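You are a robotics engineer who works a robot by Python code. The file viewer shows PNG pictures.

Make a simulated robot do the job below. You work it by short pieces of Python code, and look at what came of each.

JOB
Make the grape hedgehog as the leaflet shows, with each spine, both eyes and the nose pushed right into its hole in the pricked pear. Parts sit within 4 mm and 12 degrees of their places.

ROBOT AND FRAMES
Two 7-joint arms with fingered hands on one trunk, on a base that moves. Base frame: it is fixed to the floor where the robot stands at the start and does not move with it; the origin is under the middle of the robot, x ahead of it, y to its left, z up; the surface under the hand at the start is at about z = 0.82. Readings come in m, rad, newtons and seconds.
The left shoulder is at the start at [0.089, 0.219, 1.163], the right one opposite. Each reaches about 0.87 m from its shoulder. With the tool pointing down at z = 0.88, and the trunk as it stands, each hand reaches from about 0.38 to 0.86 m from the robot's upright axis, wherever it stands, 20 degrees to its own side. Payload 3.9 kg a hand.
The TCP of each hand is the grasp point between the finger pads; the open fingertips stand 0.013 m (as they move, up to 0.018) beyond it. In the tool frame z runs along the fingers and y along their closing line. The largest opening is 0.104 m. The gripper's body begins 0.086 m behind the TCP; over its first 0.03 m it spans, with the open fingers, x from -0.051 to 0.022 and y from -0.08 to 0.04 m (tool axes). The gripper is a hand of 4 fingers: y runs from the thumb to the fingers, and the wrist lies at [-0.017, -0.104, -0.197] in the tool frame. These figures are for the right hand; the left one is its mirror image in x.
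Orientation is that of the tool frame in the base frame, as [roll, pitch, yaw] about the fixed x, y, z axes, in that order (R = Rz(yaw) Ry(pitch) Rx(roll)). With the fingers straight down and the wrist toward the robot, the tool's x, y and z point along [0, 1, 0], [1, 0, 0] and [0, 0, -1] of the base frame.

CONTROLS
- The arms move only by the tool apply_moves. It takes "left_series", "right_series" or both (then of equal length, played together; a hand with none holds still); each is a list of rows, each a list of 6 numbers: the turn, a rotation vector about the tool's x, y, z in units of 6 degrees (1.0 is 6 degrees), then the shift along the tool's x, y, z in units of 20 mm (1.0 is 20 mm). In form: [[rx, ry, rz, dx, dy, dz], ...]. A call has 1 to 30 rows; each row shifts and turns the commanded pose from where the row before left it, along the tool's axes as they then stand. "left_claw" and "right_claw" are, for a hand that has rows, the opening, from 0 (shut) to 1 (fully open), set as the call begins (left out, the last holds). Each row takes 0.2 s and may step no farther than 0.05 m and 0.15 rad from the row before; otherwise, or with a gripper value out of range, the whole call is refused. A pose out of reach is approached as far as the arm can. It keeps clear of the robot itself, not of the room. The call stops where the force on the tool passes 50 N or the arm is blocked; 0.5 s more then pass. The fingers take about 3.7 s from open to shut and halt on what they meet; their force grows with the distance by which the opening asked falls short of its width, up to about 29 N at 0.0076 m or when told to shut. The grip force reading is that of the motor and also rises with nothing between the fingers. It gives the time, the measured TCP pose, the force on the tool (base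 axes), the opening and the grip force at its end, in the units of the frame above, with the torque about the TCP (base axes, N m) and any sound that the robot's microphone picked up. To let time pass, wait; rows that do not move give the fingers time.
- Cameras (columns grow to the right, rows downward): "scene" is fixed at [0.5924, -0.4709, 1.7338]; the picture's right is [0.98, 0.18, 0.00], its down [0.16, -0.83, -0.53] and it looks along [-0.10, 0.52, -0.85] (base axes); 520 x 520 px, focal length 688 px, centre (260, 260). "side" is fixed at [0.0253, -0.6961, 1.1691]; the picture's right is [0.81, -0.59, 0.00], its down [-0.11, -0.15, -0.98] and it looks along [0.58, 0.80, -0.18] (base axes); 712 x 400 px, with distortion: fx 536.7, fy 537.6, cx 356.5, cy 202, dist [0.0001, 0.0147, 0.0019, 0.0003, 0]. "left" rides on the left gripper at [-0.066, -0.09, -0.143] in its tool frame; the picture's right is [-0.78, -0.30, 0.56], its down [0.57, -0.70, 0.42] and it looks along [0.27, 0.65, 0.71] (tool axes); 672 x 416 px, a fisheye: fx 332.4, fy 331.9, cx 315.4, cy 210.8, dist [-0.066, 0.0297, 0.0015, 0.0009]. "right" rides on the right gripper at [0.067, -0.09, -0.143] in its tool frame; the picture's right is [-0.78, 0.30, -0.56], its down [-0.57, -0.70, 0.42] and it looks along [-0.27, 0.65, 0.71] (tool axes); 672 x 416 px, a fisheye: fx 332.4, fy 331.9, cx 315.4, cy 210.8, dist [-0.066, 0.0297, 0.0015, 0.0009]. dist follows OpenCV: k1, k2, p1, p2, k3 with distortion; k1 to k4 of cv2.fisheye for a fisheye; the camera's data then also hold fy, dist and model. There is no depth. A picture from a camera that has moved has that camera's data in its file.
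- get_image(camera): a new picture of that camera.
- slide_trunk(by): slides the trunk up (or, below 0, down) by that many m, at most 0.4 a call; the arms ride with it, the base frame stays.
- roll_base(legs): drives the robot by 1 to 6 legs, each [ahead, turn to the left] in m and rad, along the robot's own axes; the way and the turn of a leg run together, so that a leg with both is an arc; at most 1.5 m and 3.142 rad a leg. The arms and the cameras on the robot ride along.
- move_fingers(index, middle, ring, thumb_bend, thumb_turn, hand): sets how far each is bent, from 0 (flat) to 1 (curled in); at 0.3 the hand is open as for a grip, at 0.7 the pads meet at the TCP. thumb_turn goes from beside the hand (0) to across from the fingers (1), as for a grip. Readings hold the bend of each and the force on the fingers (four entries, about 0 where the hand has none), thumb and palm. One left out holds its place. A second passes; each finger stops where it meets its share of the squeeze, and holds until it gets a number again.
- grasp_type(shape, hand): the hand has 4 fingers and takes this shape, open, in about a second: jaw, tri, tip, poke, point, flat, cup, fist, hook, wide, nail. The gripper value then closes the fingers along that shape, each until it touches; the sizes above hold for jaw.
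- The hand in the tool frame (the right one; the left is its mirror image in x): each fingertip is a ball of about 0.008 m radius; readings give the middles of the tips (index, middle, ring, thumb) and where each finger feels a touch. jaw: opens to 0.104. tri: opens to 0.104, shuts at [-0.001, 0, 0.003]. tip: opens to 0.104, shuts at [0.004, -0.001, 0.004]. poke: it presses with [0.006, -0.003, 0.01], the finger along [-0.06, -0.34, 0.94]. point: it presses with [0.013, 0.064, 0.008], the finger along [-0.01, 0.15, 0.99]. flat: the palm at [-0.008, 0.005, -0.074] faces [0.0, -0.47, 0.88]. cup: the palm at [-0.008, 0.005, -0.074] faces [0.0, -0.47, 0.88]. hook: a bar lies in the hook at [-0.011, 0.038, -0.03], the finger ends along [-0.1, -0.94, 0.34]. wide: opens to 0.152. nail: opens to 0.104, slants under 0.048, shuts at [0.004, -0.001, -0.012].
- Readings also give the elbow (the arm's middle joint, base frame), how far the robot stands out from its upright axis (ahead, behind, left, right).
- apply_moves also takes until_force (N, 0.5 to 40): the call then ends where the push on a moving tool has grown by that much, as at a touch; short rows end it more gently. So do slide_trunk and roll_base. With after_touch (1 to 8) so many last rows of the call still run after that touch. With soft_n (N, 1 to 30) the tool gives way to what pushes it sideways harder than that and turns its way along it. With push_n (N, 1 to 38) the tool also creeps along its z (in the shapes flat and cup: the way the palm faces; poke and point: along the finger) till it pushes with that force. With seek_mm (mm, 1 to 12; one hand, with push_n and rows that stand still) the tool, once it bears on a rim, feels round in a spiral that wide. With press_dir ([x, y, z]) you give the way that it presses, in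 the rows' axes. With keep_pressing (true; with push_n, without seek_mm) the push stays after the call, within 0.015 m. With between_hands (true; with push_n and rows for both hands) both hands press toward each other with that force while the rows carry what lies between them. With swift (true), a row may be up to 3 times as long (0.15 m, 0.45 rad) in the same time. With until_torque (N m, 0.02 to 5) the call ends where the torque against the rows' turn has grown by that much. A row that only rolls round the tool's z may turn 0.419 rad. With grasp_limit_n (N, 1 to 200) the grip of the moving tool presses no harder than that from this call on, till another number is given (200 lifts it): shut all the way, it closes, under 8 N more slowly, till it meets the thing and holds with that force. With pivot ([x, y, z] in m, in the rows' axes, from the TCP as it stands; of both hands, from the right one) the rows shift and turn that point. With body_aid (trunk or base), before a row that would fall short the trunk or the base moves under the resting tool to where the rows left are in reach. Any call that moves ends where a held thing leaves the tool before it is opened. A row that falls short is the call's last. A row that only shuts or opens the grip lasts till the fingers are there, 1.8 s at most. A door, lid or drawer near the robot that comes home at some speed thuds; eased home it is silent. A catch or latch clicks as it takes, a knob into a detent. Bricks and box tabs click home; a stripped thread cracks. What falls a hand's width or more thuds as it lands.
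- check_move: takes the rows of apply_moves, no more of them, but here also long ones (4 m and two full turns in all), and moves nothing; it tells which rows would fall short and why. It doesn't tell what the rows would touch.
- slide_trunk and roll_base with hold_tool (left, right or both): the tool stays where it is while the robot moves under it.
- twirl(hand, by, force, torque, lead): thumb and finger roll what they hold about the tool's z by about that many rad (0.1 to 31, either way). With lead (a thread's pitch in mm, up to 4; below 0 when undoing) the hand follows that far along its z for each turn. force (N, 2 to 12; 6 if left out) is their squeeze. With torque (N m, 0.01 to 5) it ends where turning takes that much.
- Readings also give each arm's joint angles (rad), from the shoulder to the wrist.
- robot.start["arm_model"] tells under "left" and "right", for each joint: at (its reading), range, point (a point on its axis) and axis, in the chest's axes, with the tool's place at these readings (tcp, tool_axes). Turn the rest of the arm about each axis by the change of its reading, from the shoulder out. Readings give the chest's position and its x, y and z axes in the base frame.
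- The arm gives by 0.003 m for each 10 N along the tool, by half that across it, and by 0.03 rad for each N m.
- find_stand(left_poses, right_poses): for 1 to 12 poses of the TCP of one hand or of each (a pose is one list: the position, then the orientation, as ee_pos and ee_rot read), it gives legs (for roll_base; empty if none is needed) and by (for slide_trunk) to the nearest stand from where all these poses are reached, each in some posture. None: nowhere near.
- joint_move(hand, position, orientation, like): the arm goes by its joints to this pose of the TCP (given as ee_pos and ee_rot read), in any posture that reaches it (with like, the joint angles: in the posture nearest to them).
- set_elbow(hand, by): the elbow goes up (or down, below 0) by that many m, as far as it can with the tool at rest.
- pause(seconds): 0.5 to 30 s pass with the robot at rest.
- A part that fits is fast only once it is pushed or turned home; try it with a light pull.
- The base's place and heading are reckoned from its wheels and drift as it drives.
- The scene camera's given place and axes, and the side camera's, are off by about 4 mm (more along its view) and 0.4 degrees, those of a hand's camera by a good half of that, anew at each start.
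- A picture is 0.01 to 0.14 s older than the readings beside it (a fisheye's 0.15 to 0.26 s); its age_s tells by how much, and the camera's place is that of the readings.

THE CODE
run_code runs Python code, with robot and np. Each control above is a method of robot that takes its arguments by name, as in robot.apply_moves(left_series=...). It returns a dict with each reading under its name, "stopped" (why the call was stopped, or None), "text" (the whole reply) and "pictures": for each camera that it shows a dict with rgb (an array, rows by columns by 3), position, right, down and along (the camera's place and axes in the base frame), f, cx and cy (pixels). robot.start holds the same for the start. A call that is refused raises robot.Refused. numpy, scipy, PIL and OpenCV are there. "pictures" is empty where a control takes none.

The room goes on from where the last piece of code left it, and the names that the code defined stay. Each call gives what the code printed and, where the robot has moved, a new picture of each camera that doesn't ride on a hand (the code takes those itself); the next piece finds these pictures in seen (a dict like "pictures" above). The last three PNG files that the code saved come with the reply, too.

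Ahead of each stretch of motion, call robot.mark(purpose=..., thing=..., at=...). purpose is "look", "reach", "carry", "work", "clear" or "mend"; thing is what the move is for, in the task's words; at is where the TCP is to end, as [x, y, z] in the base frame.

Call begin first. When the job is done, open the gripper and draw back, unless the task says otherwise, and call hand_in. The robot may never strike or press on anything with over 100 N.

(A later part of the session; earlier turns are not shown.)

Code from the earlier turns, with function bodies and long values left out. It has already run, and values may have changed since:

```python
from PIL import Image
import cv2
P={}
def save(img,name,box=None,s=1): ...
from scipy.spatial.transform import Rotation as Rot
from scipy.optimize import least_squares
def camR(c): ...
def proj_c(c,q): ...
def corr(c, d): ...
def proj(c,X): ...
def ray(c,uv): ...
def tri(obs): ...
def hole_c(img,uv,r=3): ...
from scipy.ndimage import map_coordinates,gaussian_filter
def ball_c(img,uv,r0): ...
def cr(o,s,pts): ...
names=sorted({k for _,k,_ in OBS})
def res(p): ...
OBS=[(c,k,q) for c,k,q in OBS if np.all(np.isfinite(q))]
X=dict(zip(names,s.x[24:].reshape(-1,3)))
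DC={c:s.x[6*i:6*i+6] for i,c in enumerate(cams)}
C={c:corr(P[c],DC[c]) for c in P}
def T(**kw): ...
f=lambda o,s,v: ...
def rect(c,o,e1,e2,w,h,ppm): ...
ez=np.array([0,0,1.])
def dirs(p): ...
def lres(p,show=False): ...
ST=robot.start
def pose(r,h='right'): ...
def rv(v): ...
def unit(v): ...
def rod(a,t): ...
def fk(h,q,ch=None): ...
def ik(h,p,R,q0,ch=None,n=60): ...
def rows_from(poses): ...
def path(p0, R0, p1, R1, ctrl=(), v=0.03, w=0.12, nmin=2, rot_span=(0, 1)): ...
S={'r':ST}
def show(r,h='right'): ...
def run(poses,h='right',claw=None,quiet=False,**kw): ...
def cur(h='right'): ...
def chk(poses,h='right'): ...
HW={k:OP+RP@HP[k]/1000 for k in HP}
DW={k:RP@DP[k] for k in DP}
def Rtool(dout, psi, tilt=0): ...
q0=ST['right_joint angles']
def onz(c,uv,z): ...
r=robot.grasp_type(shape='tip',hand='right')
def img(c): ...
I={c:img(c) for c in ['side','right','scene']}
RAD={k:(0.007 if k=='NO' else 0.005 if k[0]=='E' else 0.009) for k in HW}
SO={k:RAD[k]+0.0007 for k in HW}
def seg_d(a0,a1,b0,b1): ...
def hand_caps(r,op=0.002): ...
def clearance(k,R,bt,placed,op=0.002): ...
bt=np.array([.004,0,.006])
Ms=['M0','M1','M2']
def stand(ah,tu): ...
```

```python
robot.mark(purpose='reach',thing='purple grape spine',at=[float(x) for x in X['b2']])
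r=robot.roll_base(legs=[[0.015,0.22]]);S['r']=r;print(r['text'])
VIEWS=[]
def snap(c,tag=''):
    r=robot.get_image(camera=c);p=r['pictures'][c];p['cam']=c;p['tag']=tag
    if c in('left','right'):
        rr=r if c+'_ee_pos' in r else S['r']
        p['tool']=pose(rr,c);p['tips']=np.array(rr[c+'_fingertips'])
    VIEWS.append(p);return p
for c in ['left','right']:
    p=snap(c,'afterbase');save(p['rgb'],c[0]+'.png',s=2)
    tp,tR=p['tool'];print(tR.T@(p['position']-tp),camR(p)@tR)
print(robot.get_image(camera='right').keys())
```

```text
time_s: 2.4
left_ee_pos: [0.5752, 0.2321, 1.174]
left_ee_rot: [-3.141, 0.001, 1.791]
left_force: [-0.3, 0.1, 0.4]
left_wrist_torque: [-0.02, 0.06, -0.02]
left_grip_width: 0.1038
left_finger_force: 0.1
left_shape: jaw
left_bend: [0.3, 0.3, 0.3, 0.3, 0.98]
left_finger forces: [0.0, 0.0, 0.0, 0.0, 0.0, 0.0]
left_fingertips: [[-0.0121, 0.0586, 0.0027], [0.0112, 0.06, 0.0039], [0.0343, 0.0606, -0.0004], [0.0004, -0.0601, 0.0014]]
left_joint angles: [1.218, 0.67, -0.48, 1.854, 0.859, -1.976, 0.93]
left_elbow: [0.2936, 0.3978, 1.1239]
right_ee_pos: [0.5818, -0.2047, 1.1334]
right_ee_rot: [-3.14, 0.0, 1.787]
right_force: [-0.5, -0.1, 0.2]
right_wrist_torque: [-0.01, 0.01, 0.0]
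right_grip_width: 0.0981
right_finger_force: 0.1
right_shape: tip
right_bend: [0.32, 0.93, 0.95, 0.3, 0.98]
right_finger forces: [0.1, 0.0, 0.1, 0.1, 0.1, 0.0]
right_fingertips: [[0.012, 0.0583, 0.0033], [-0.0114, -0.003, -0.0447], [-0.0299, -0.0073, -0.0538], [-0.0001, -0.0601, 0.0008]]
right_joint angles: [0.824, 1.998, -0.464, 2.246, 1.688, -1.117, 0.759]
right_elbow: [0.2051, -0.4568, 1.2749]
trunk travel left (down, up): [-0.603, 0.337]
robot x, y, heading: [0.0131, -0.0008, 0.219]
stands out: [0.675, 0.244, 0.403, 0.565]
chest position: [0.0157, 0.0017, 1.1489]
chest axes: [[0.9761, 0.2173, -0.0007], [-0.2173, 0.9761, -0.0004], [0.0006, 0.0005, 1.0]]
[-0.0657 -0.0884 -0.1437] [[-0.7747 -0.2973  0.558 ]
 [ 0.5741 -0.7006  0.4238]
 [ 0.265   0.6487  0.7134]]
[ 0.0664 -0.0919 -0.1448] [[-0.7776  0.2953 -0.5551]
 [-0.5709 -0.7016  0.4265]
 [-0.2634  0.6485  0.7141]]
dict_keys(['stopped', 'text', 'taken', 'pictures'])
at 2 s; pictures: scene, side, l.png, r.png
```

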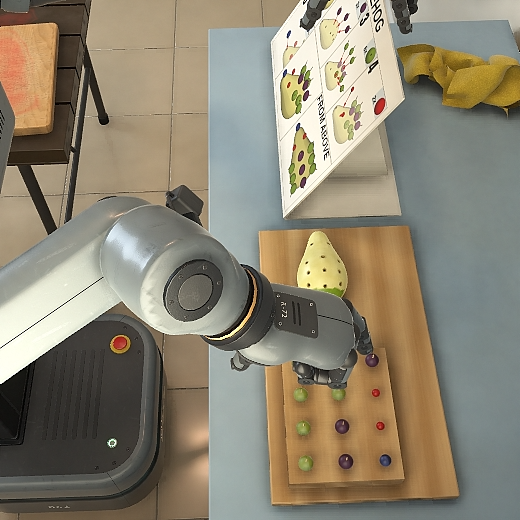

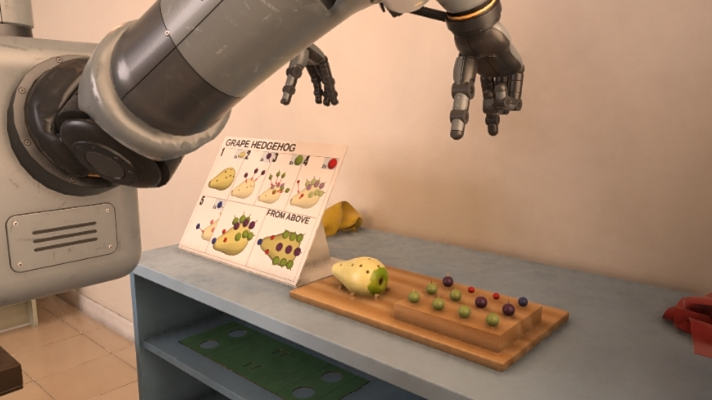

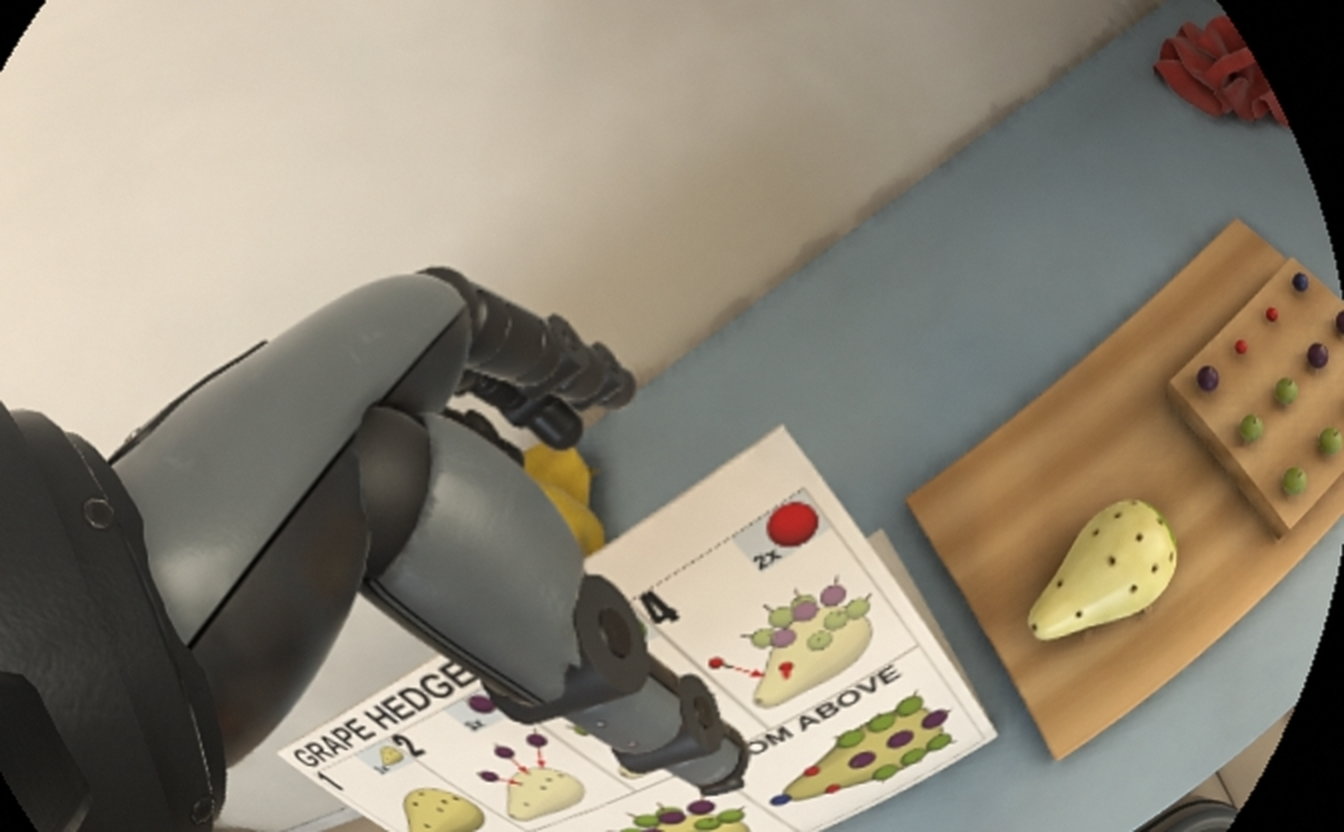

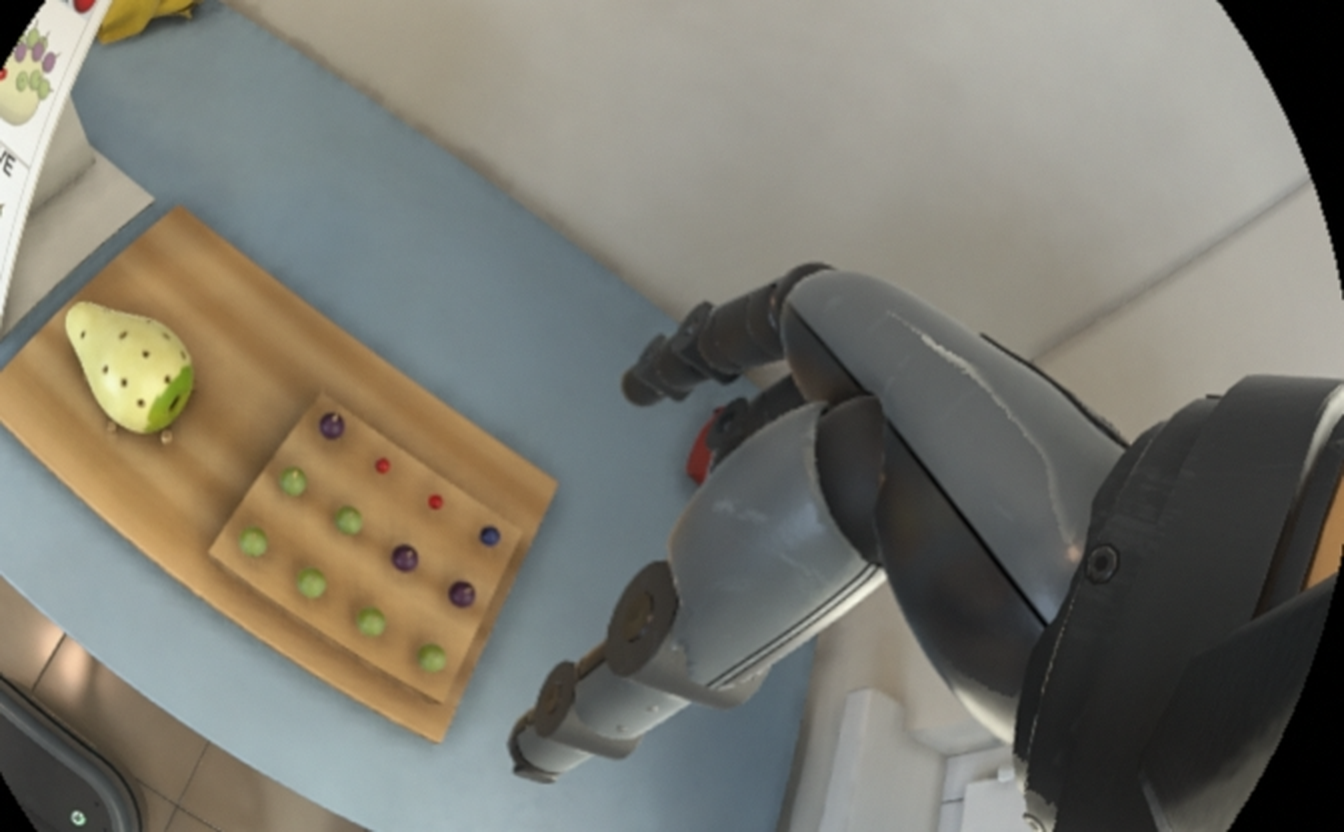

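```python
for p in VIEWS:
    c=p['cam'];Q=camR(p).T@camR(P[c]);print(c,p['position'],P[c]['position'],Rot.from_matrix(Q).as_rotvec(),p['position']-Q@P[c]['position'])
    t0,R0=pose(ST,c);t1,R1=p['tool'];Q2=R1@R0.T;print('  tool',Rot.from_matrix(Q2).as_rotvec(),t1-Q@t0)
    print(R0.T@(P[c]['position']-t0))
print(robot.get_image(camera='right')['text'],robot.get_image(camera='right')['taken'])
a=img('right');b=img('right');print(a['position'],b['position'],np.abs(a['rgb'].astype(int)-b['rgb']).mean())
```

```text
left [0.5033 0.1488 1.3178] [0.5076 0.037  1.319 ] [-0.0015  0.0005  0.2206] [ 0.0156 -0.0004 -0.0008]
  tool [-0.0021  0.001   0.221 ] [ 0.0142 -0.0025 -0.0008]
[-0.0674 -0.0902 -0.1437]
right [ 0.478  -0.1595  1.2783] [ 0.4165 -0.2567  1.278 ] [-0.0004  0.0008  0.2186] [0.0148 0.0002 0.0006]
  tool [-0.0042  0.0018  0.22  ] [ 0.0161  0.0011 -0.0001]
[ 0.0674 -0.0904 -0.144 ]
taken 
[ 0.478  -0.1595  1.2783] [ 0.478  -0.1595  1.2783] 14.153742416437728
at 2 s; pictures: none, as the robot has not moved
```

```python
def snap(c,tag='',n=4):
    ps=[img(c) for i in range(n)];p=ps[0];p['rgb']=np.clip(np.mean([q['rgb'].astype(float) for q in ps],0)+.5,0,255).astype(np.uint8)
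    p['cam']=c;p['tag']=tag
    if c in('left','right'):
        rr=S['r'];p['tool']=pose(rr,c);p['tips']=np.array(rr[c+'_fingertips'])
    VIEWS.append(p);return p
def fl(v): return [float(x) for x in v]
BT=np.array([.004,-.001,.006])
Rg=Rtool(ez,0);pg=X['b3']-Rg@BT
p0,R0=cur();pre=pg+ez*0.03
ps=path(p0,R0,pre,Rg,ctrl=[pre+ez*0.08],v=0.025)
print(len(ps),chk(ps))
robot.mark(purpose='reach',thing='purple grape spine',at=fl(pg))
r=run(ps,claw=0.32);print(pre,r['right_fingertips'],r['right_bend'])
p=snap('right','pre b3');save(p['rgb'],'r.png',s=2)
q=snap('side');save(q['rgb'],'s.png',(420,180,600,340),6)
```

```text
14 every row is in reach
right fingertips at the last pose, as now bent (base frame): [[0.704, -0.19, 0.902], [0.65, -0.226, 0.95], [0.65, -0.246, 0.959], [0.592, -0.228, 0.904]]
t 5.5 stop None pos [0.6494, -0.2153, 0.9044] rot [3.139, -0.005, 1.795] F [0.2, 0.1, -0.3] w 0.034 gf 0.0 ff [0.0, 0.0, 0.0, 0.1, 0.1, 0.0]
  | right joints allow a turn about the tool's z of: [2.269, -3.491]
[ 0.6516 -0.2155  0.9047] [[0.009, 0.0229, 0.0038], [-0.0109, -0.0032, -0.0457], [-0.0299, -0.0073, -0.0538], [0.0, -0.0242, 0.0029]] [0.58, 0.93, 0.95, 0.57, 1.0]
at 5 s; pictures: scene, side, r.png, s.png
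```

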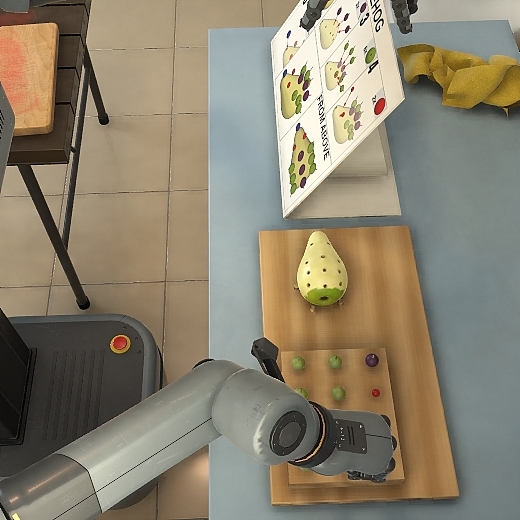

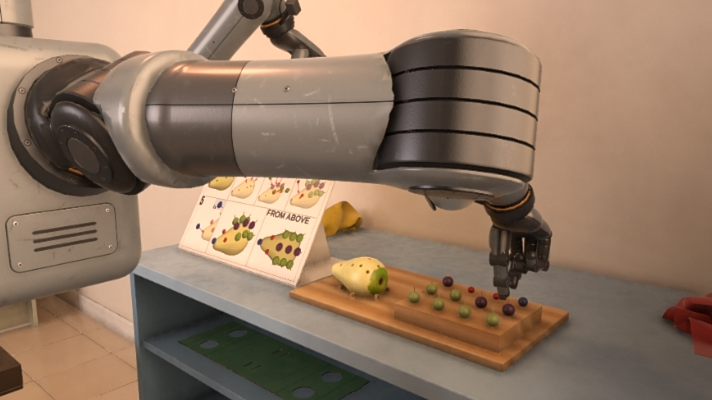

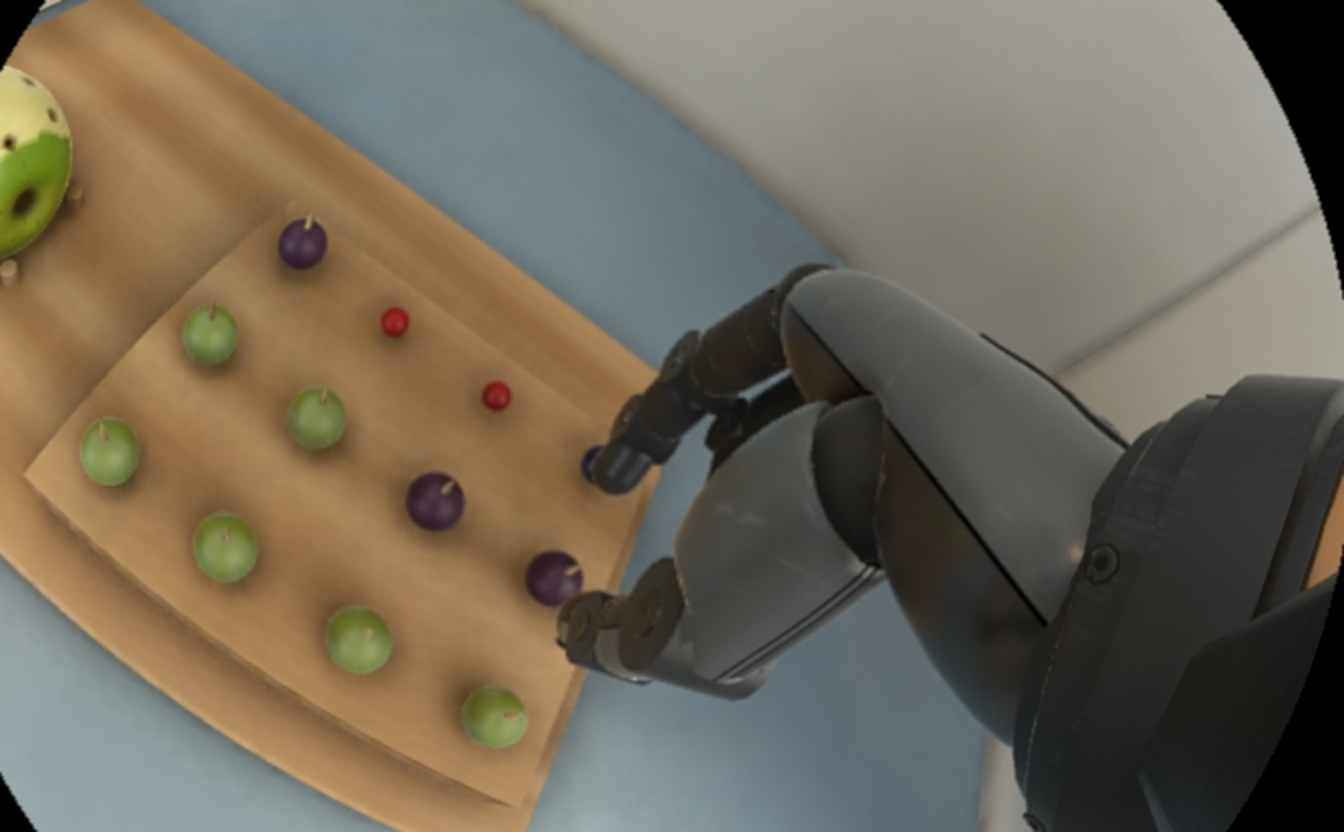

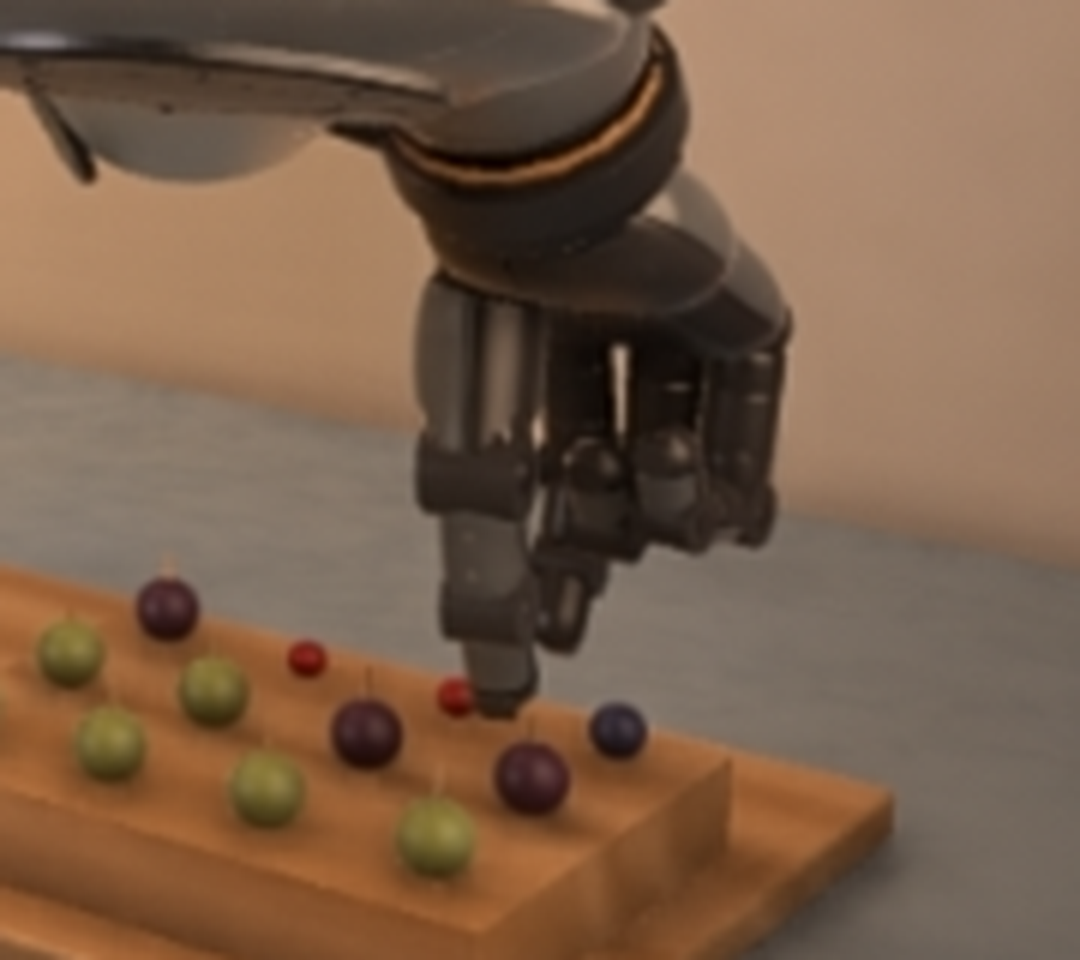

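```python
def patch(c,Xc,half=0.02,n=200,up=None):
    # virtual pinhole view centred on Xc; returns image and virtual camera
    al=np.array(Xc)-c['position'];D=np.linalg.norm(al);al/=D
    dn=np.array(c['down']) if up is None else -np.array(up);dn=unit(dn-al*(dn@al));rt=np.cross(dn,al)
    v=dict(position=c['position'],right=rt,down=dn,along=al,f=n/2/half*D,cx=(n-1)/2,cy=(n-1)/2)
    a,b=np.meshgrid((np.arange(n)-v['cx'])/v['f'],(np.arange(n)-v['cy'])/v['f'])
    uv=proj(c,(c['position']+al+a[...,None]*rt+b[...,None]*dn).reshape(-1,3)).reshape(n,n,2).astype(np.float32)
    v['rgb']=cv2.remap(c['rgb'],uv[...,0],uv[...,1],cv2.INTER_CUBIC);return v
def find_ball(c,Xc,r,sr=0.005,arc=None):
    half=r+sr+0.004;n=int(half*2*6000);v=patch(c,Xc,half,n);ppm=n/2/half
    im=gaussian_filter(v['rgb'].astype(float),(1,1,0));gy,gx=np.gradient(im,axis=(0,1))
    A=np.linspace(0,2*np.pi,60,endpoint=False) if arc is None else np.radians(np.linspace(arc[0],arc[1],40))
    R=r*ppm;m=int(sr*ppm);c0=n//2;acc=np.zeros((2*m+1,2*m+1))
    for a in A:
        G=np.sqrt(np.linalg.norm(gx*np.cos(a)+gy*np.sin(a),axis=2));i=c0+int(round(R*np.sin(a)));j=c0+int(round(R*np.cos(a)))
        acc+=G[i-m:i+m+1,j-m:j+m+1]
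    i,j=np.unravel_index(acc.argmax(),acc.shape);u,w=c0-m+j,c0-m+i;Rr=R
    for it in range(2):
        rs=np.arange(Rr-0.0014*ppm,Rr+0.0014*ppm,.25);XX=u+np.outer(np.cos(A),rs);YY=w+np.outer(np.sin(A),rs)
        Sx=np.stack([map_coordinates(im[:,:,k],[YY,XX],order=1,mode='nearest') for k in range(3)],-1)
        G=gaussian_filter(np.linalg.norm(np.gradient(Sx,axis=1),axis=2),(0,3));k=G.argmax(1);ii=np.arange(len(A));px,py=XX[ii,k],YY[ii,k]
        s_=least_squares(lambda p:np.r_[np.hypot(px-p[0],py-p[1])-p[2],(p[2]-R)*.5],[u,w,Rr],loss='cauchy',f_scale=1.);u,w,Rr=s_.x
    d=ray(v,(u,w))[0];return proj(c,c['position']+d)[0],Rr/ppm,float(np.mean(np.abs(s_.fun)<2))
def find_hole(c,Xc,sr=0.004):
    half=sr+0.007;n=int(half*2*6000);v=patch(c,Xc,half,n);ppm=n/2/half;g=v['rgb'][:,:,1].astype(float)
    yy,xx=np.mgrid[:n,:n];dg=gaussian_filter(g,0.001*ppm)-gaussian_filter(g,0.0025*ppm);dg[np.hypot(xx-n/2,yy-n/2)>sr*ppm]=1e3
    w_,u=np.unravel_index(dg.argmin(),dg.shape)
    for it in range(3):
        d=np.hypot(xx-u,yy-w_)/ppm;ring=g[(d>.0035)&(d<.0045)];bg=np.median(ring);lo=g[d<.002].min()
        w=np.clip((bg*.9-g)/max(0.5*(bg-lo),1),0,1)*(d<.0033)
        if w.sum()<1: return None,0,1
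        u=(w*xx).sum()/w.sum();w_=(w*yy).sum()/w.sum()
    return proj(c,c['position']+ray(v,(u,w_))[0])[0],(bg-lo)/bg,(bg-np.percentile(ring,10))/bg
FR={k:(0.005 if k in('c1','c2') else 0.007 if k=='c3' else 0.009) for k in names if k[0].islower()}
def overlay(c,pts,name,box=None,s=2,pts2=()):
    im=Image.fromarray(c['rgb']);box=box or (0,0,im.width,im.height);im=im.crop(box);a=np.array(im.resize((im.width*s,im.height*s),Image.BICUBIC))
    for P_,col in((pts,(0,255,255)),(pts2,(255,0,255))):
        for u,v in P_: cv2.drawMarker(a,(int(round((u-box[0]+.5)*s-.5)),int(round((v-box[1]+.5)*s-.5))),col,cv2.MARKER_CROSS,7,1)
    Image.fromarray(a).save(name)
def inside(c,uv,m=12):
    h,w=c['rgb'].shape[:2];return m<uv[0]<w-m and m<uv[1]<h-m and (c.get('model')!='fisheye' or np.hypot(uv[0]-c['cx'],uv[1]-c['cy'])<350-m)
for p in VIEWS[:3]:
    c=corr(p,DC[p['cam']]);p['obs']={}
    for k in FR:
        uv=proj(c,X[k])[0]
        if inside(c,uv):
            q,rr,ok=find_ball(c,X[k],FR[k]);print(p['cam'],k,q-uv,round(rr*1000,2),round(ok,2))
            if ok>.7: p['obs'][k]=q
    for k in HW:
        Xk=X.get(k,HW[k]);uv=proj(c,Xk)[0]
        if inside(c,uv,6) and unit(c['position']-Xk)@DW[k]>.4:
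            q,a,b=find_hole(c,Xk)
            if q is not None:
                print(p['cam'],k,q-uv,round(a,2),round(b,2))
                if a>.25 and b<.2: p['obs'][k]=q
p=VIEWS[2];c=corr(p,DC['right']);tp,tR=p['tool']
for i in (0,3):
    v=patch(c,tp+tR@p['tips'][i],0.025,750);a=v['rgb'].copy();a=(255*(a/255.)**.6).astype(np.uint8);cv2.circle(a,(375,375),120,(0,255,255),1);save(a,f'tip{i}.png')
```

```text
left a0 [-1.4185 -0.0476] 9.14 0.52
left b0 [-1.0054  0.3735] 9.31 0.52
left b1 [-0.8663  0.2361] 9.39 0.64
left c0 [-1.0857 -0.0389] 9.1 0.84
left c1 [-0.9981  0.0449] 5.16 0.87
left c2 [-1.0089  0.1186] 5.25 0.84
left EF [-0.642 -0.323] 0.7 0.06
left EN [-0.8243 -0.3443] 0.78 0.07
left F0 [-0.932  -0.1047] 0.59 0.04
left F1 [-1.0647  0.0336] 0.59 0.04
left M0 [-0.9982 -0.1423] 0.77 0.09
left M1 [-0.956  -0.2043] 0.77 0.05
left M2 [ 0.2307 -1.3591] 0.37 0.33
left N0 [-0.969  -0.2919] 0.76 0.06
left N1 [-0.9169 -0.3348] 0.72 0.04
left N2 [-0.7768 -0.1738] 0.42 0.24
left NO [-1.6254  0.254 ] 0.62 0.34
right a0 [0.0902 0.0231] 9.31 0.44
right a1 [0.1966 0.4689] 9.05 0.7
right a2 [0.0868 0.1479] 9.05 0.44
right a3 [-0.1833  0.3489] 9.22 0.52
right b0 [0.2725 0.1086] 8.79 0.39
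right b1 [-0.3084  0.7617] 9.57 0.56
right b2 [0.1232 0.3909] 9.0 0.57
right b3 [0.1609 0.45  ] 8.99 0.64
right c0 [0.1351 0.3551] 9.18 0.62
right c1 [-0.0021  0.6076] 5.11 0.72
right c2 [0.1655 0.5672] 5.07 0.75
right c3 [0.1431 0.6162] 6.85 0.57
right EN [0.3886 0.3799] 0.49 0.04
right F1 [0.3568 0.344 ] 0.25 0.05
right F2 [0.4327 0.331 ] 0.26 0.22
right M0 [0.4895 0.3464] 0.43 0.08
right M1 [0.3516 0.4192] 0.63 0.05
right M2 [0.5247 0.6475] 0.62 0.25
right N0 [0.2921 0.4339] 0.53 0.03
right N1 [0.2872 0.3919] 0.64 0.04
right N2 [0.228  0.3757] 0.64 0.05
right a0 [0.1447 2.7852] 9.3 0.82
right a1 [0.8848 3.0425] 9.28 0.79
right a2 [1.0271 2.9388] 9.44 0.7
right a3 [1.4713 2.8578] 9.23 0.77
right b0 [-0.404   2.6152] 9.47 0.82
right b1 [0.3753 3.1637] 9.3 0.79
right b2 [1.0238 2.36  ] 9.12 1.0
right b3 [1.4576 2.2978] 9.18 0.85
right c0 [0.3192 1.4375] 9.15 0.97
right c1 [0.7143 1.928 ] 5.15 1.0
right c2 [0.7793 2.1025] 5.18 0.98
right c3 [0.3046 2.028 ] 6.89 0.41
right F2 [-0.2112  1.6085] 0.54 0.14
at 5 s; pictures: tip0.png, tip3.png
```

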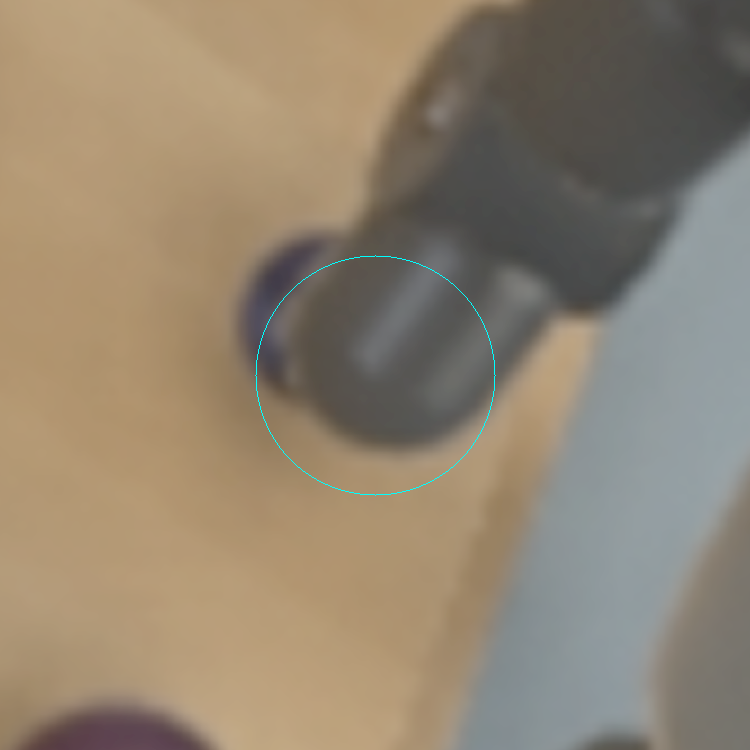

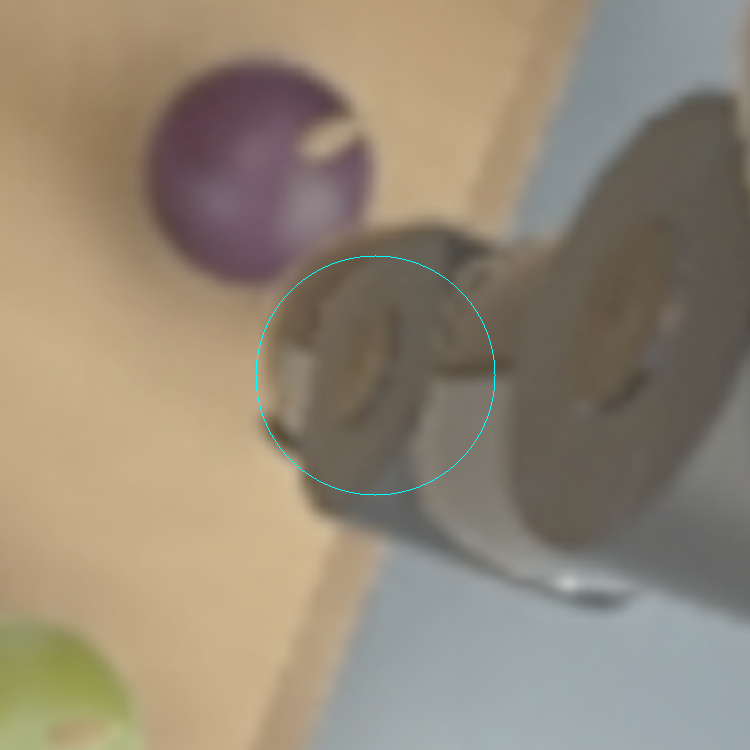

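```python
for c in P:
    P[c]['cam']=c;P[c]['tag']='start';P[c]['obs']={k:q for cc,k,q in OBS if cc==c}
    if c in('left','right'): P[c]['tool']=pose(ST,c);P[c]['tips']=np.array(ST[c+'_fingertips'])
def observe(p,c,balls,holes,thr=.5,verbose=False):
    o={}
    for k in balls:
        uv=proj(c,X[k])[0]
        if inside(c,uv):
            q,rr,ok=find_ball(c,X[k],FR[k],sr=.004)
            if verbose: print(k,q-uv,round(ok,2))
            if ok>thr: o[k]=q
    for k in holes:
        uv=proj(c,X[k])[0]
        if inside(c,uv,8) and unit(c['position']-X[k])@DW[k]>.4:
            q,a,b=find_hole(c,X[k])
            if q is not None:
                if verbose: print(k,q-uv,round(a,2),round(b,2))
                if a>.25 and b<.2: o[k]=q
    p['obs']=o;return o
X['NO']=HW['NO'].copy()
for p in VIEWS[:3]: observe(p,corr(p,DC[p['cam']]),FR,HW)
for p in VIEWS[1:3]:
    c=corr(p,DC['right']);tp,tR=p['tool'];q,rr,ok=find_ball(c,tp+tR@p['tips'][0],0.0068,arc=(35,200));print(q,proj(c,tp+tR@p['tips'][0]),rr,ok);p['tipobs']=q
overlay(VIEWS[2],[VIEWS[2]['tipobs']],'a.png',(270,210,350,290),8);overlay(VIEWS[1],[VIEWS[1]['tipobs']],'b.png',(280,150,360,230),8)
def mount0(h):
    vs=[p for p in list(P.values())+VIEWS if p['cam']==h]
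    return np.mean([p['tool'][1].T@(p['position']-p['tool'][0]) for p in vs],0),Rot.from_matrix([camR(p)@p['tool'][1] for p in vs]).mean().as_matrix()
M0_={h:mount0(h) for h in('left','right')};print(M0_)
def toolest(p):
    mp,mR=M0_[p['cam']];R2=camR(p).T@mR;p2=p['position']-R2@mp;p1,R1=p['tool']
    return (p1+p2)/2,Rot.from_matrix([R1,R2]).mean().as_matrix()
def mkcam(p,tool,md):
    mp,mR=M0_[p['cam']];c=dict(p);c['position']=tool[0]+tool[1]@(mp+md[3:]);c['right'],c['down'],c['along']=rv(md[:3])@mR@tool[1].T;c['T']=tool;return c
def pert(t,d): return t[0]+d[3:],rv(d[:3])@t[1]
def BA(vs):
    nm=[k for k in X if sum(k in p['obs'] for p in vs)>=2];n=len(vs);te=[toolest(p) if 'tool' in p else None for p in vs]
    def un(x):
        md={'left':x[:6],'right':x[6:12]};pd=x[12:12+6*n].reshape(n,6);Xs=dict(zip(nm,x[12+6*n:].reshape(-1,3)))
        cs=[mkcam(p,pert(t,d),md[p['cam']]) if t else corr(p,d) for p,t,d in zip(vs,te,pd)];return md,pd,Xs,cs
    def f(x):
        md,pd,Xs,cs=un(x);o=[x[:12]/np.tile([.003]*3+[.002]*3,2)]
        for p,c,d in zip(vs,cs,pd):
            ks=[k for k in p['obs'] if k in Xs]
            if ks: o.append(((proj(c,np.array([Xs[k] for k in ks]))-np.array([p['obs'][k] for k in ks]))/.25).ravel())
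            if 'tipobs' in p: o.append((proj(c,c['T'][0]+c['T'][1]@p['tips'][0])[0]-p['tipobs'])/.6)
            o.append(d/(np.array([.005]*3+[.004]*3) if 'tool' not in p else np.array([.002]*3+[.0012 if p['tag']=='start' else .0007]*3)))
        o.append(np.array([(np.linalg.norm(Xs[a+'0']-Xs[a+'3'])-.135)/.0007 for a in 'abc']))
        return np.concatenate(o)
    s_=least_squares(f,np.r_[np.zeros(12+6*n),np.concatenate([X[k] for k in nm])],x_scale=.001,loss='soft_l1',f_scale=2)
    md,pd,Xs,cs=un(s_.x);print('rms',np.sqrt(np.mean(s_.fun**2)),md);print(pd)
    print('sd',np.sqrt(np.diag(np.linalg.inv(s_.jac.T@s_.jac)))[6:12]);return md,Xs,cs
vs=list(P.values())+VIEWS[:3]
MD,Xs,cs=BA(vs)
for k in Xs: print(k,Xs[k],1000*(Xs[k]-X[k]))
X.update(Xs);C['scene'],C['side']=cs[0],cs[1];C['left']=cs[4]
tp,tR=cs[-1]['T'];print('ball in tool',tR.T@(X['b3']-tp),'vertical in tool',tR.T@ez)
```

```text
[321.5121 191.7528] [[320.721  192.8323]] 0.0072467001189566935 0.9024390243902439
[307.5287 233.6171] [[305.4113 238.3267]] 0.007938950048708185 0.7804878048780488
{'left': (array([-0.0666, -0.0893, -0.1437]), array([[-0.775 , -0.2973,  0.5577],
       [ 0.5738, -0.7008,  0.4238],
       [ 0.2649,  0.6485,  0.7137]])), 'right': (array([ 0.0669, -0.0908, -0.1448]), array([[-0.776 ,  0.2963, -0.5567],
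       [-0.5723, -0.7018,  0.4242],
       [-0.265 ,  0.6478,  0.7142]]))}
rms 0.4404787333036884 {'left': array([ 0.0003, -0.0006,  0.0005, -0.0006, -0.0001,  0.0019]), 'right': array([ 0.0017,  0.0019,  0.001 , -0.0015, -0.0023, -0.0008])}
[[ 0.0026  0.002  -0.0047 -0.0027  0.      0.0009]
 [ 0.0009  0.0011  0.0026 -0.0043  0.0009  0.0027]
 [-0.0002 -0.0002  0.0005  0.0002 -0.0005 -0.0009]
 [-0.0005  0.0005  0.0004  0.0002 -0.0009 -0.0004]
 [ 0.      0.0003 -0.0003 -0.0001  0.0001  0.0001]
 [ 0.0003  0.0006  0.0009 -0.0004 -0.0002  0.0005]
 [ 0.0005  0.0001 -0.001   0.0005  0.0005 -0.    ]]
sd [0.0021 0.0021 0.002  0.0006 0.001  0.0011]
EF [0.5831 0.1019 0.8761] [-2.3879 -2.3813 -0.069 ]
EN [0.5586 0.0962 0.8755] [-2.301  -2.2294 -0.3671]
F0 [0.6016 0.0674 0.8859] [-2.3916 -2.1278 -0.4852]
F1 [0.6049 0.049  0.888 ] [-2.3689 -2.0141 -0.594 ]
F2 [0.6094 0.0331 0.8805] [-2.2807 -2.1063 -0.5922]
M0 [0.5784 0.0658 0.8939] [-2.2993 -2.0882 -0.4522]
M1 [0.5834 0.0429 0.8953] [-2.3615 -2.1141 -0.3336]
M2 [0.5879 0.0225 0.8861] [-2.406  -2.0601 -0.343 ]
N0 [0.5565 0.0569 0.8854] [-2.3355 -2.1068 -0.3478]
N1 [0.5617 0.0392 0.8876] [-2.3484 -2.118  -0.2644]
N2 [0.5646 0.0234 0.8801] [-2.392  -2.0372 -0.3119]
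a0 [ 0.5682 -0.0933  0.8683] [-2.4718 -1.8877 -0.2007]
a1 [ 0.5781 -0.1373  0.8685] [-2.4585 -1.8824 -0.2032]
a2 [ 0.5883 -0.1811  0.8681] [-2.5665 -1.7509 -0.2121]
a3 [ 0.5983 -0.225   0.869 ] [-2.6266 -1.707  -0.1243]
b0 [ 0.6172 -0.0819  0.8685] [-2.7882 -1.8929 -0.4291]
b1 [ 0.6273 -0.126   0.8683] [-2.8331 -2.0713 -0.3707]
b2 [ 0.6371 -0.1697  0.8687] [-2.582  -1.7498 -0.2299]
b3 [ 0.6471 -0.2136  0.8686] [-2.5977 -1.7647 -0.1413]
c0 [ 0.6659 -0.0709  0.8687] [-2.5528 -1.9191 -0.2232]
c1 [ 0.6758 -0.1146  0.8644] [-2.669  -1.9618 -0.2782]
c2 [ 0.6859 -0.1585  0.8644] [-2.7229 -1.8677 -0.326 ]
c3 [ 0.6958 -0.2025  0.8667] [-2.7699 -1.8705 -0.2134]
ball in tool [ 0.0017 -0.0028  0.0362] vertical in tool [ 0.0047  0.0021 -1.    ]
at 5 s; pictures: a.png, b.png
```

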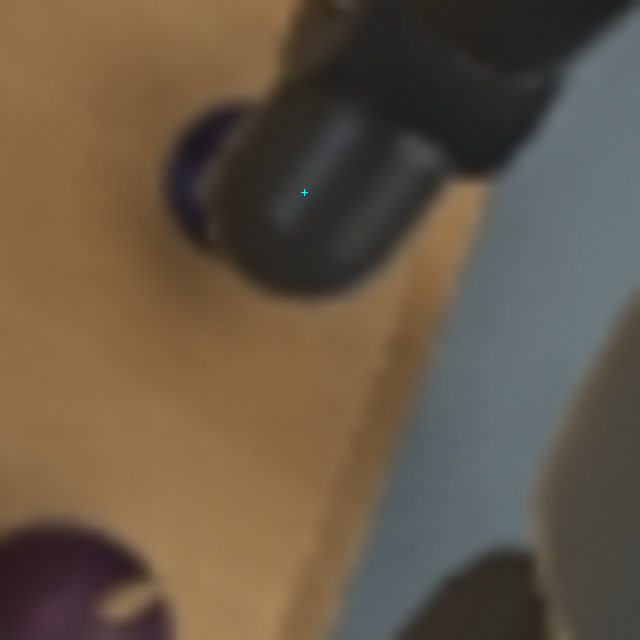

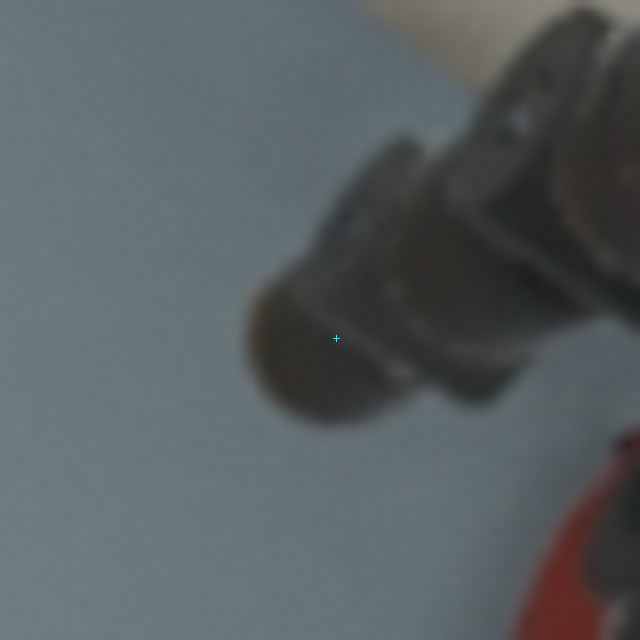

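```python
VIEWS[2]['tipobs']=np.array([308.3,235.2])
MD,Xs,cs=BA(vs);X.update(Xs);C['scene'],C['side']=cs[0],cs[1];C['left']=cs[4]
tp,tR=cs[-1]['T'];print('ball in tool',tR.T@(X['b3']-tp))
BT=np.array([.0041,-.0006,.004])
def locate(p,balls,holes,verbose=False,guess=None):
    t0=toolest(p);c=mkcam(p,guess or t0,MD[p['cam']]);o=observe(p,c,balls,holes,verbose=verbose);ks=list(o)
    def f(d):
        c=mkcam(p,pert(t0,d),MD[p['cam']])
        return np.r_[((proj(c,np.array([X[k] for k in ks]))-np.array([o[k] for k in ks]))/.35).ravel() if ks else [],d/np.array([.003]*3+[.001]*3)]
    s_=least_squares(f,np.zeros(6),x_scale=.001,loss='soft_l1',f_scale=1.5);c=mkcam(p,pert(t0,s_.x),MD[p['cam']]);p['c']=c
    print('locate',p['tag'],ks,'d',np.round(s_.x*1000,1),'res px',np.round(np.linalg.norm(s_.fun[:-6].reshape(-1,2),axis=1)*.35,1));return c
pg=X['b3']-Rg@BT
r=run(path(tp,tR,pg,Rg,v=0.008));print(pg)
p=snap('right','at b3');INB=set(FR);c=locate(p,INB-{'b3'},[]);tp,tR=c['T'];print('ball in tool',tR.T@(X['b3']-tp))
overlay(p,proj(c,np.array([X['b3'],tp+tR@p['tips'][0],tp+tR@p['tips'][3]])),'a.png',(250,200,380,340),6)
```

```text
rms 0.43191922611132577 {'left': array([ 0.0002, -0.0003,  0.0003, -0.0004,  0.0004,  0.0022]), 'right': array([ 0.0018,  0.0019,  0.0009, -0.0012, -0.0016, -0.0004])}
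[[ 0.0026  0.0017 -0.0046 -0.0023 -0.      0.0013]
 [ 0.0009  0.0009  0.0025 -0.0041  0.0011  0.0032]
 [-0.0001 -0.0002  0.0005  0.0002 -0.0004 -0.001 ]
 [-0.0005  0.0005  0.0005  0.0001 -0.0008 -0.0004]
 [ 0.0001  0.0002 -0.0003 -0.      0.0001  0.0001]
 [ 0.0002  0.0005  0.001  -0.0004 -0.0003  0.0005]
 [ 0.0005  0.     -0.0009  0.0005  0.0004 -0.    ]]
sd [0.0021 0.0021 0.002  0.0006 0.001  0.0011]
ball in tool [ 0.002  -0.0021  0.0366]
t 6.9 stop None pos [0.6512, -0.2161, 0.8737] rot [3.141, 0.002, 1.795] F [0.0, -0.6, 0.6] w 0.034 gf 0.0 ff [0.1, 0.1, 0.0, 0.0, 0.0, 0.0]
  | right joints allow a turn about the tool's z of: [2.269, -3.491]
[ 0.6492 -0.2171  0.8722]
locate at b3 ['b1', 'b2', 'c0', 'a0', 'a1', 'c1', 'a2', 'c2', 'a3', 'b0'] d [ 0.9  1.5 -0.5 -1.2 -0.4  1.6] res px [0.4 0.3 0.2 0.2 0.5 0.1 0.2 0.1 0.4 0.3]
ball in tool [ 0.0039 -0.002   0.0066]
at 7 s; pictures: scene, side, a.png
```

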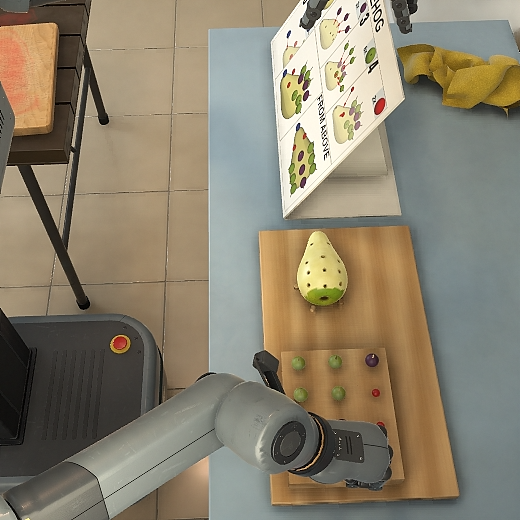

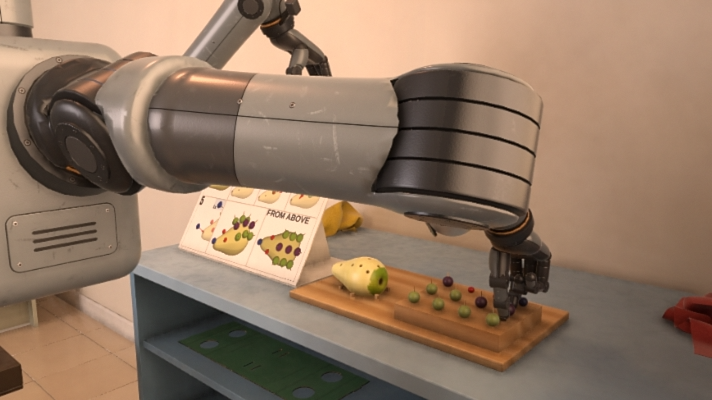

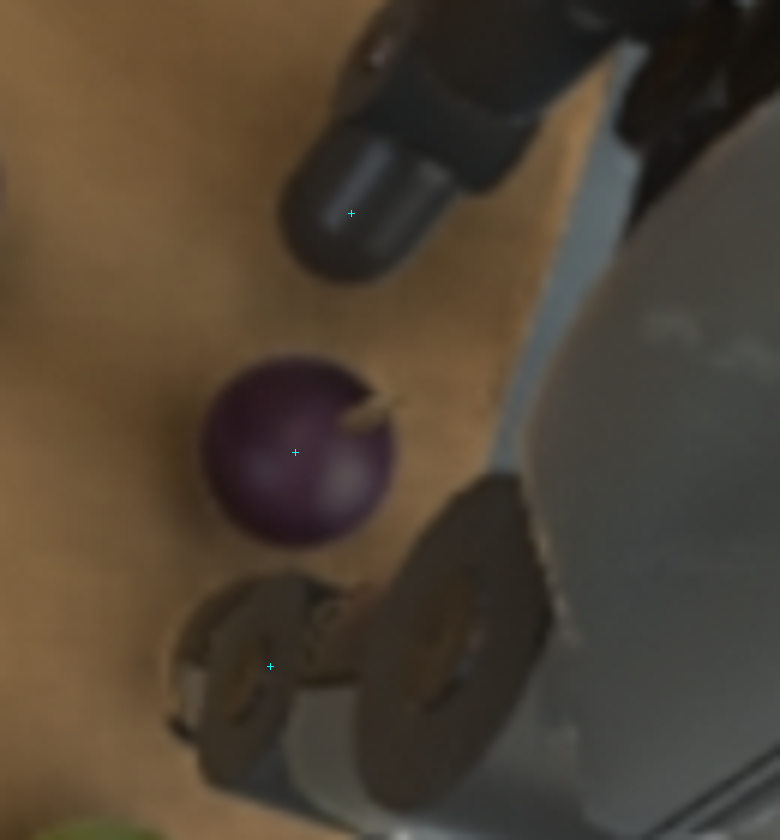

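```python
def rows(rs,h='right',claw=None,**kw):
    a={h+'_series':[fl(np.r_[np.array(x[:3])/6 if len(x)==6 else np.zeros(3),np.array(x[-3:])/20]) for x in rs]}   # deg, mm
    if claw is not None: a[h+'_claw']=claw
    r=robot.apply_moves(**a,**kw);S['r']=r;show(r,h);return r
r=rows([[0,-1,1.8]]+[[0,0,0]]*5,claw=0,grasp_limit_n=8);print(r['right_fingertips'])
p=snap('right','grip b3');c=locate(p,INB-{'b3'},[]);tp,tR=c['T'];print('ball in tool',tR.T@(X['b3']-tp))
overlay(p,proj(c,np.array([X['b3'],tp+tR@p['tips'][0],tp+tR@p['tips'][3]])),'a.png',(250,200,380,340),6)
```

```text
t 8.6 stop None pos [0.6492, -0.2159, 0.8725] rot [3.139, 0.003, 1.794] F [-0.9, 0.2, 3.8] w 0.0157 gf 7.7 ff [8.2, 0.0, 0.1, 0.1, 9.4, 0.0]
  | left_mean force: [-0.09, 0.02, -0.06]
  | right_mean force: [0.69, 0.55, 3.26]
  | right_touch: [[0.0066, 0.0071, 0.0049], -, -, [0.0015, -0.0135, 0.0051]]
  | right joints allow a turn about the tool's z of: [2.269, -3.491]
[[0.0082, 0.0123, 0.0043], [-0.0114, -0.002, -0.0491], [-0.0299, -0.0064, -0.0568], [-0.0009, -0.0168, 0.0019]]
locate grip b3 ['b1', 'b2', 'c3', 'c0', 'a0', 'a1', 'c1', 'a2', 'c2', 'a3', 'b0'] d [-0.3 -0.8  0.8 -0.2 -0.4 -0.2] res px [0.3 0.4 0.4 0.2 0.3 0.5 0.2 0.3 0.1 0.3 0.4]
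ball in tool [ 0.0037 -0.001   0.0037]
at 9 s; pictures: scene, side, a.png
```

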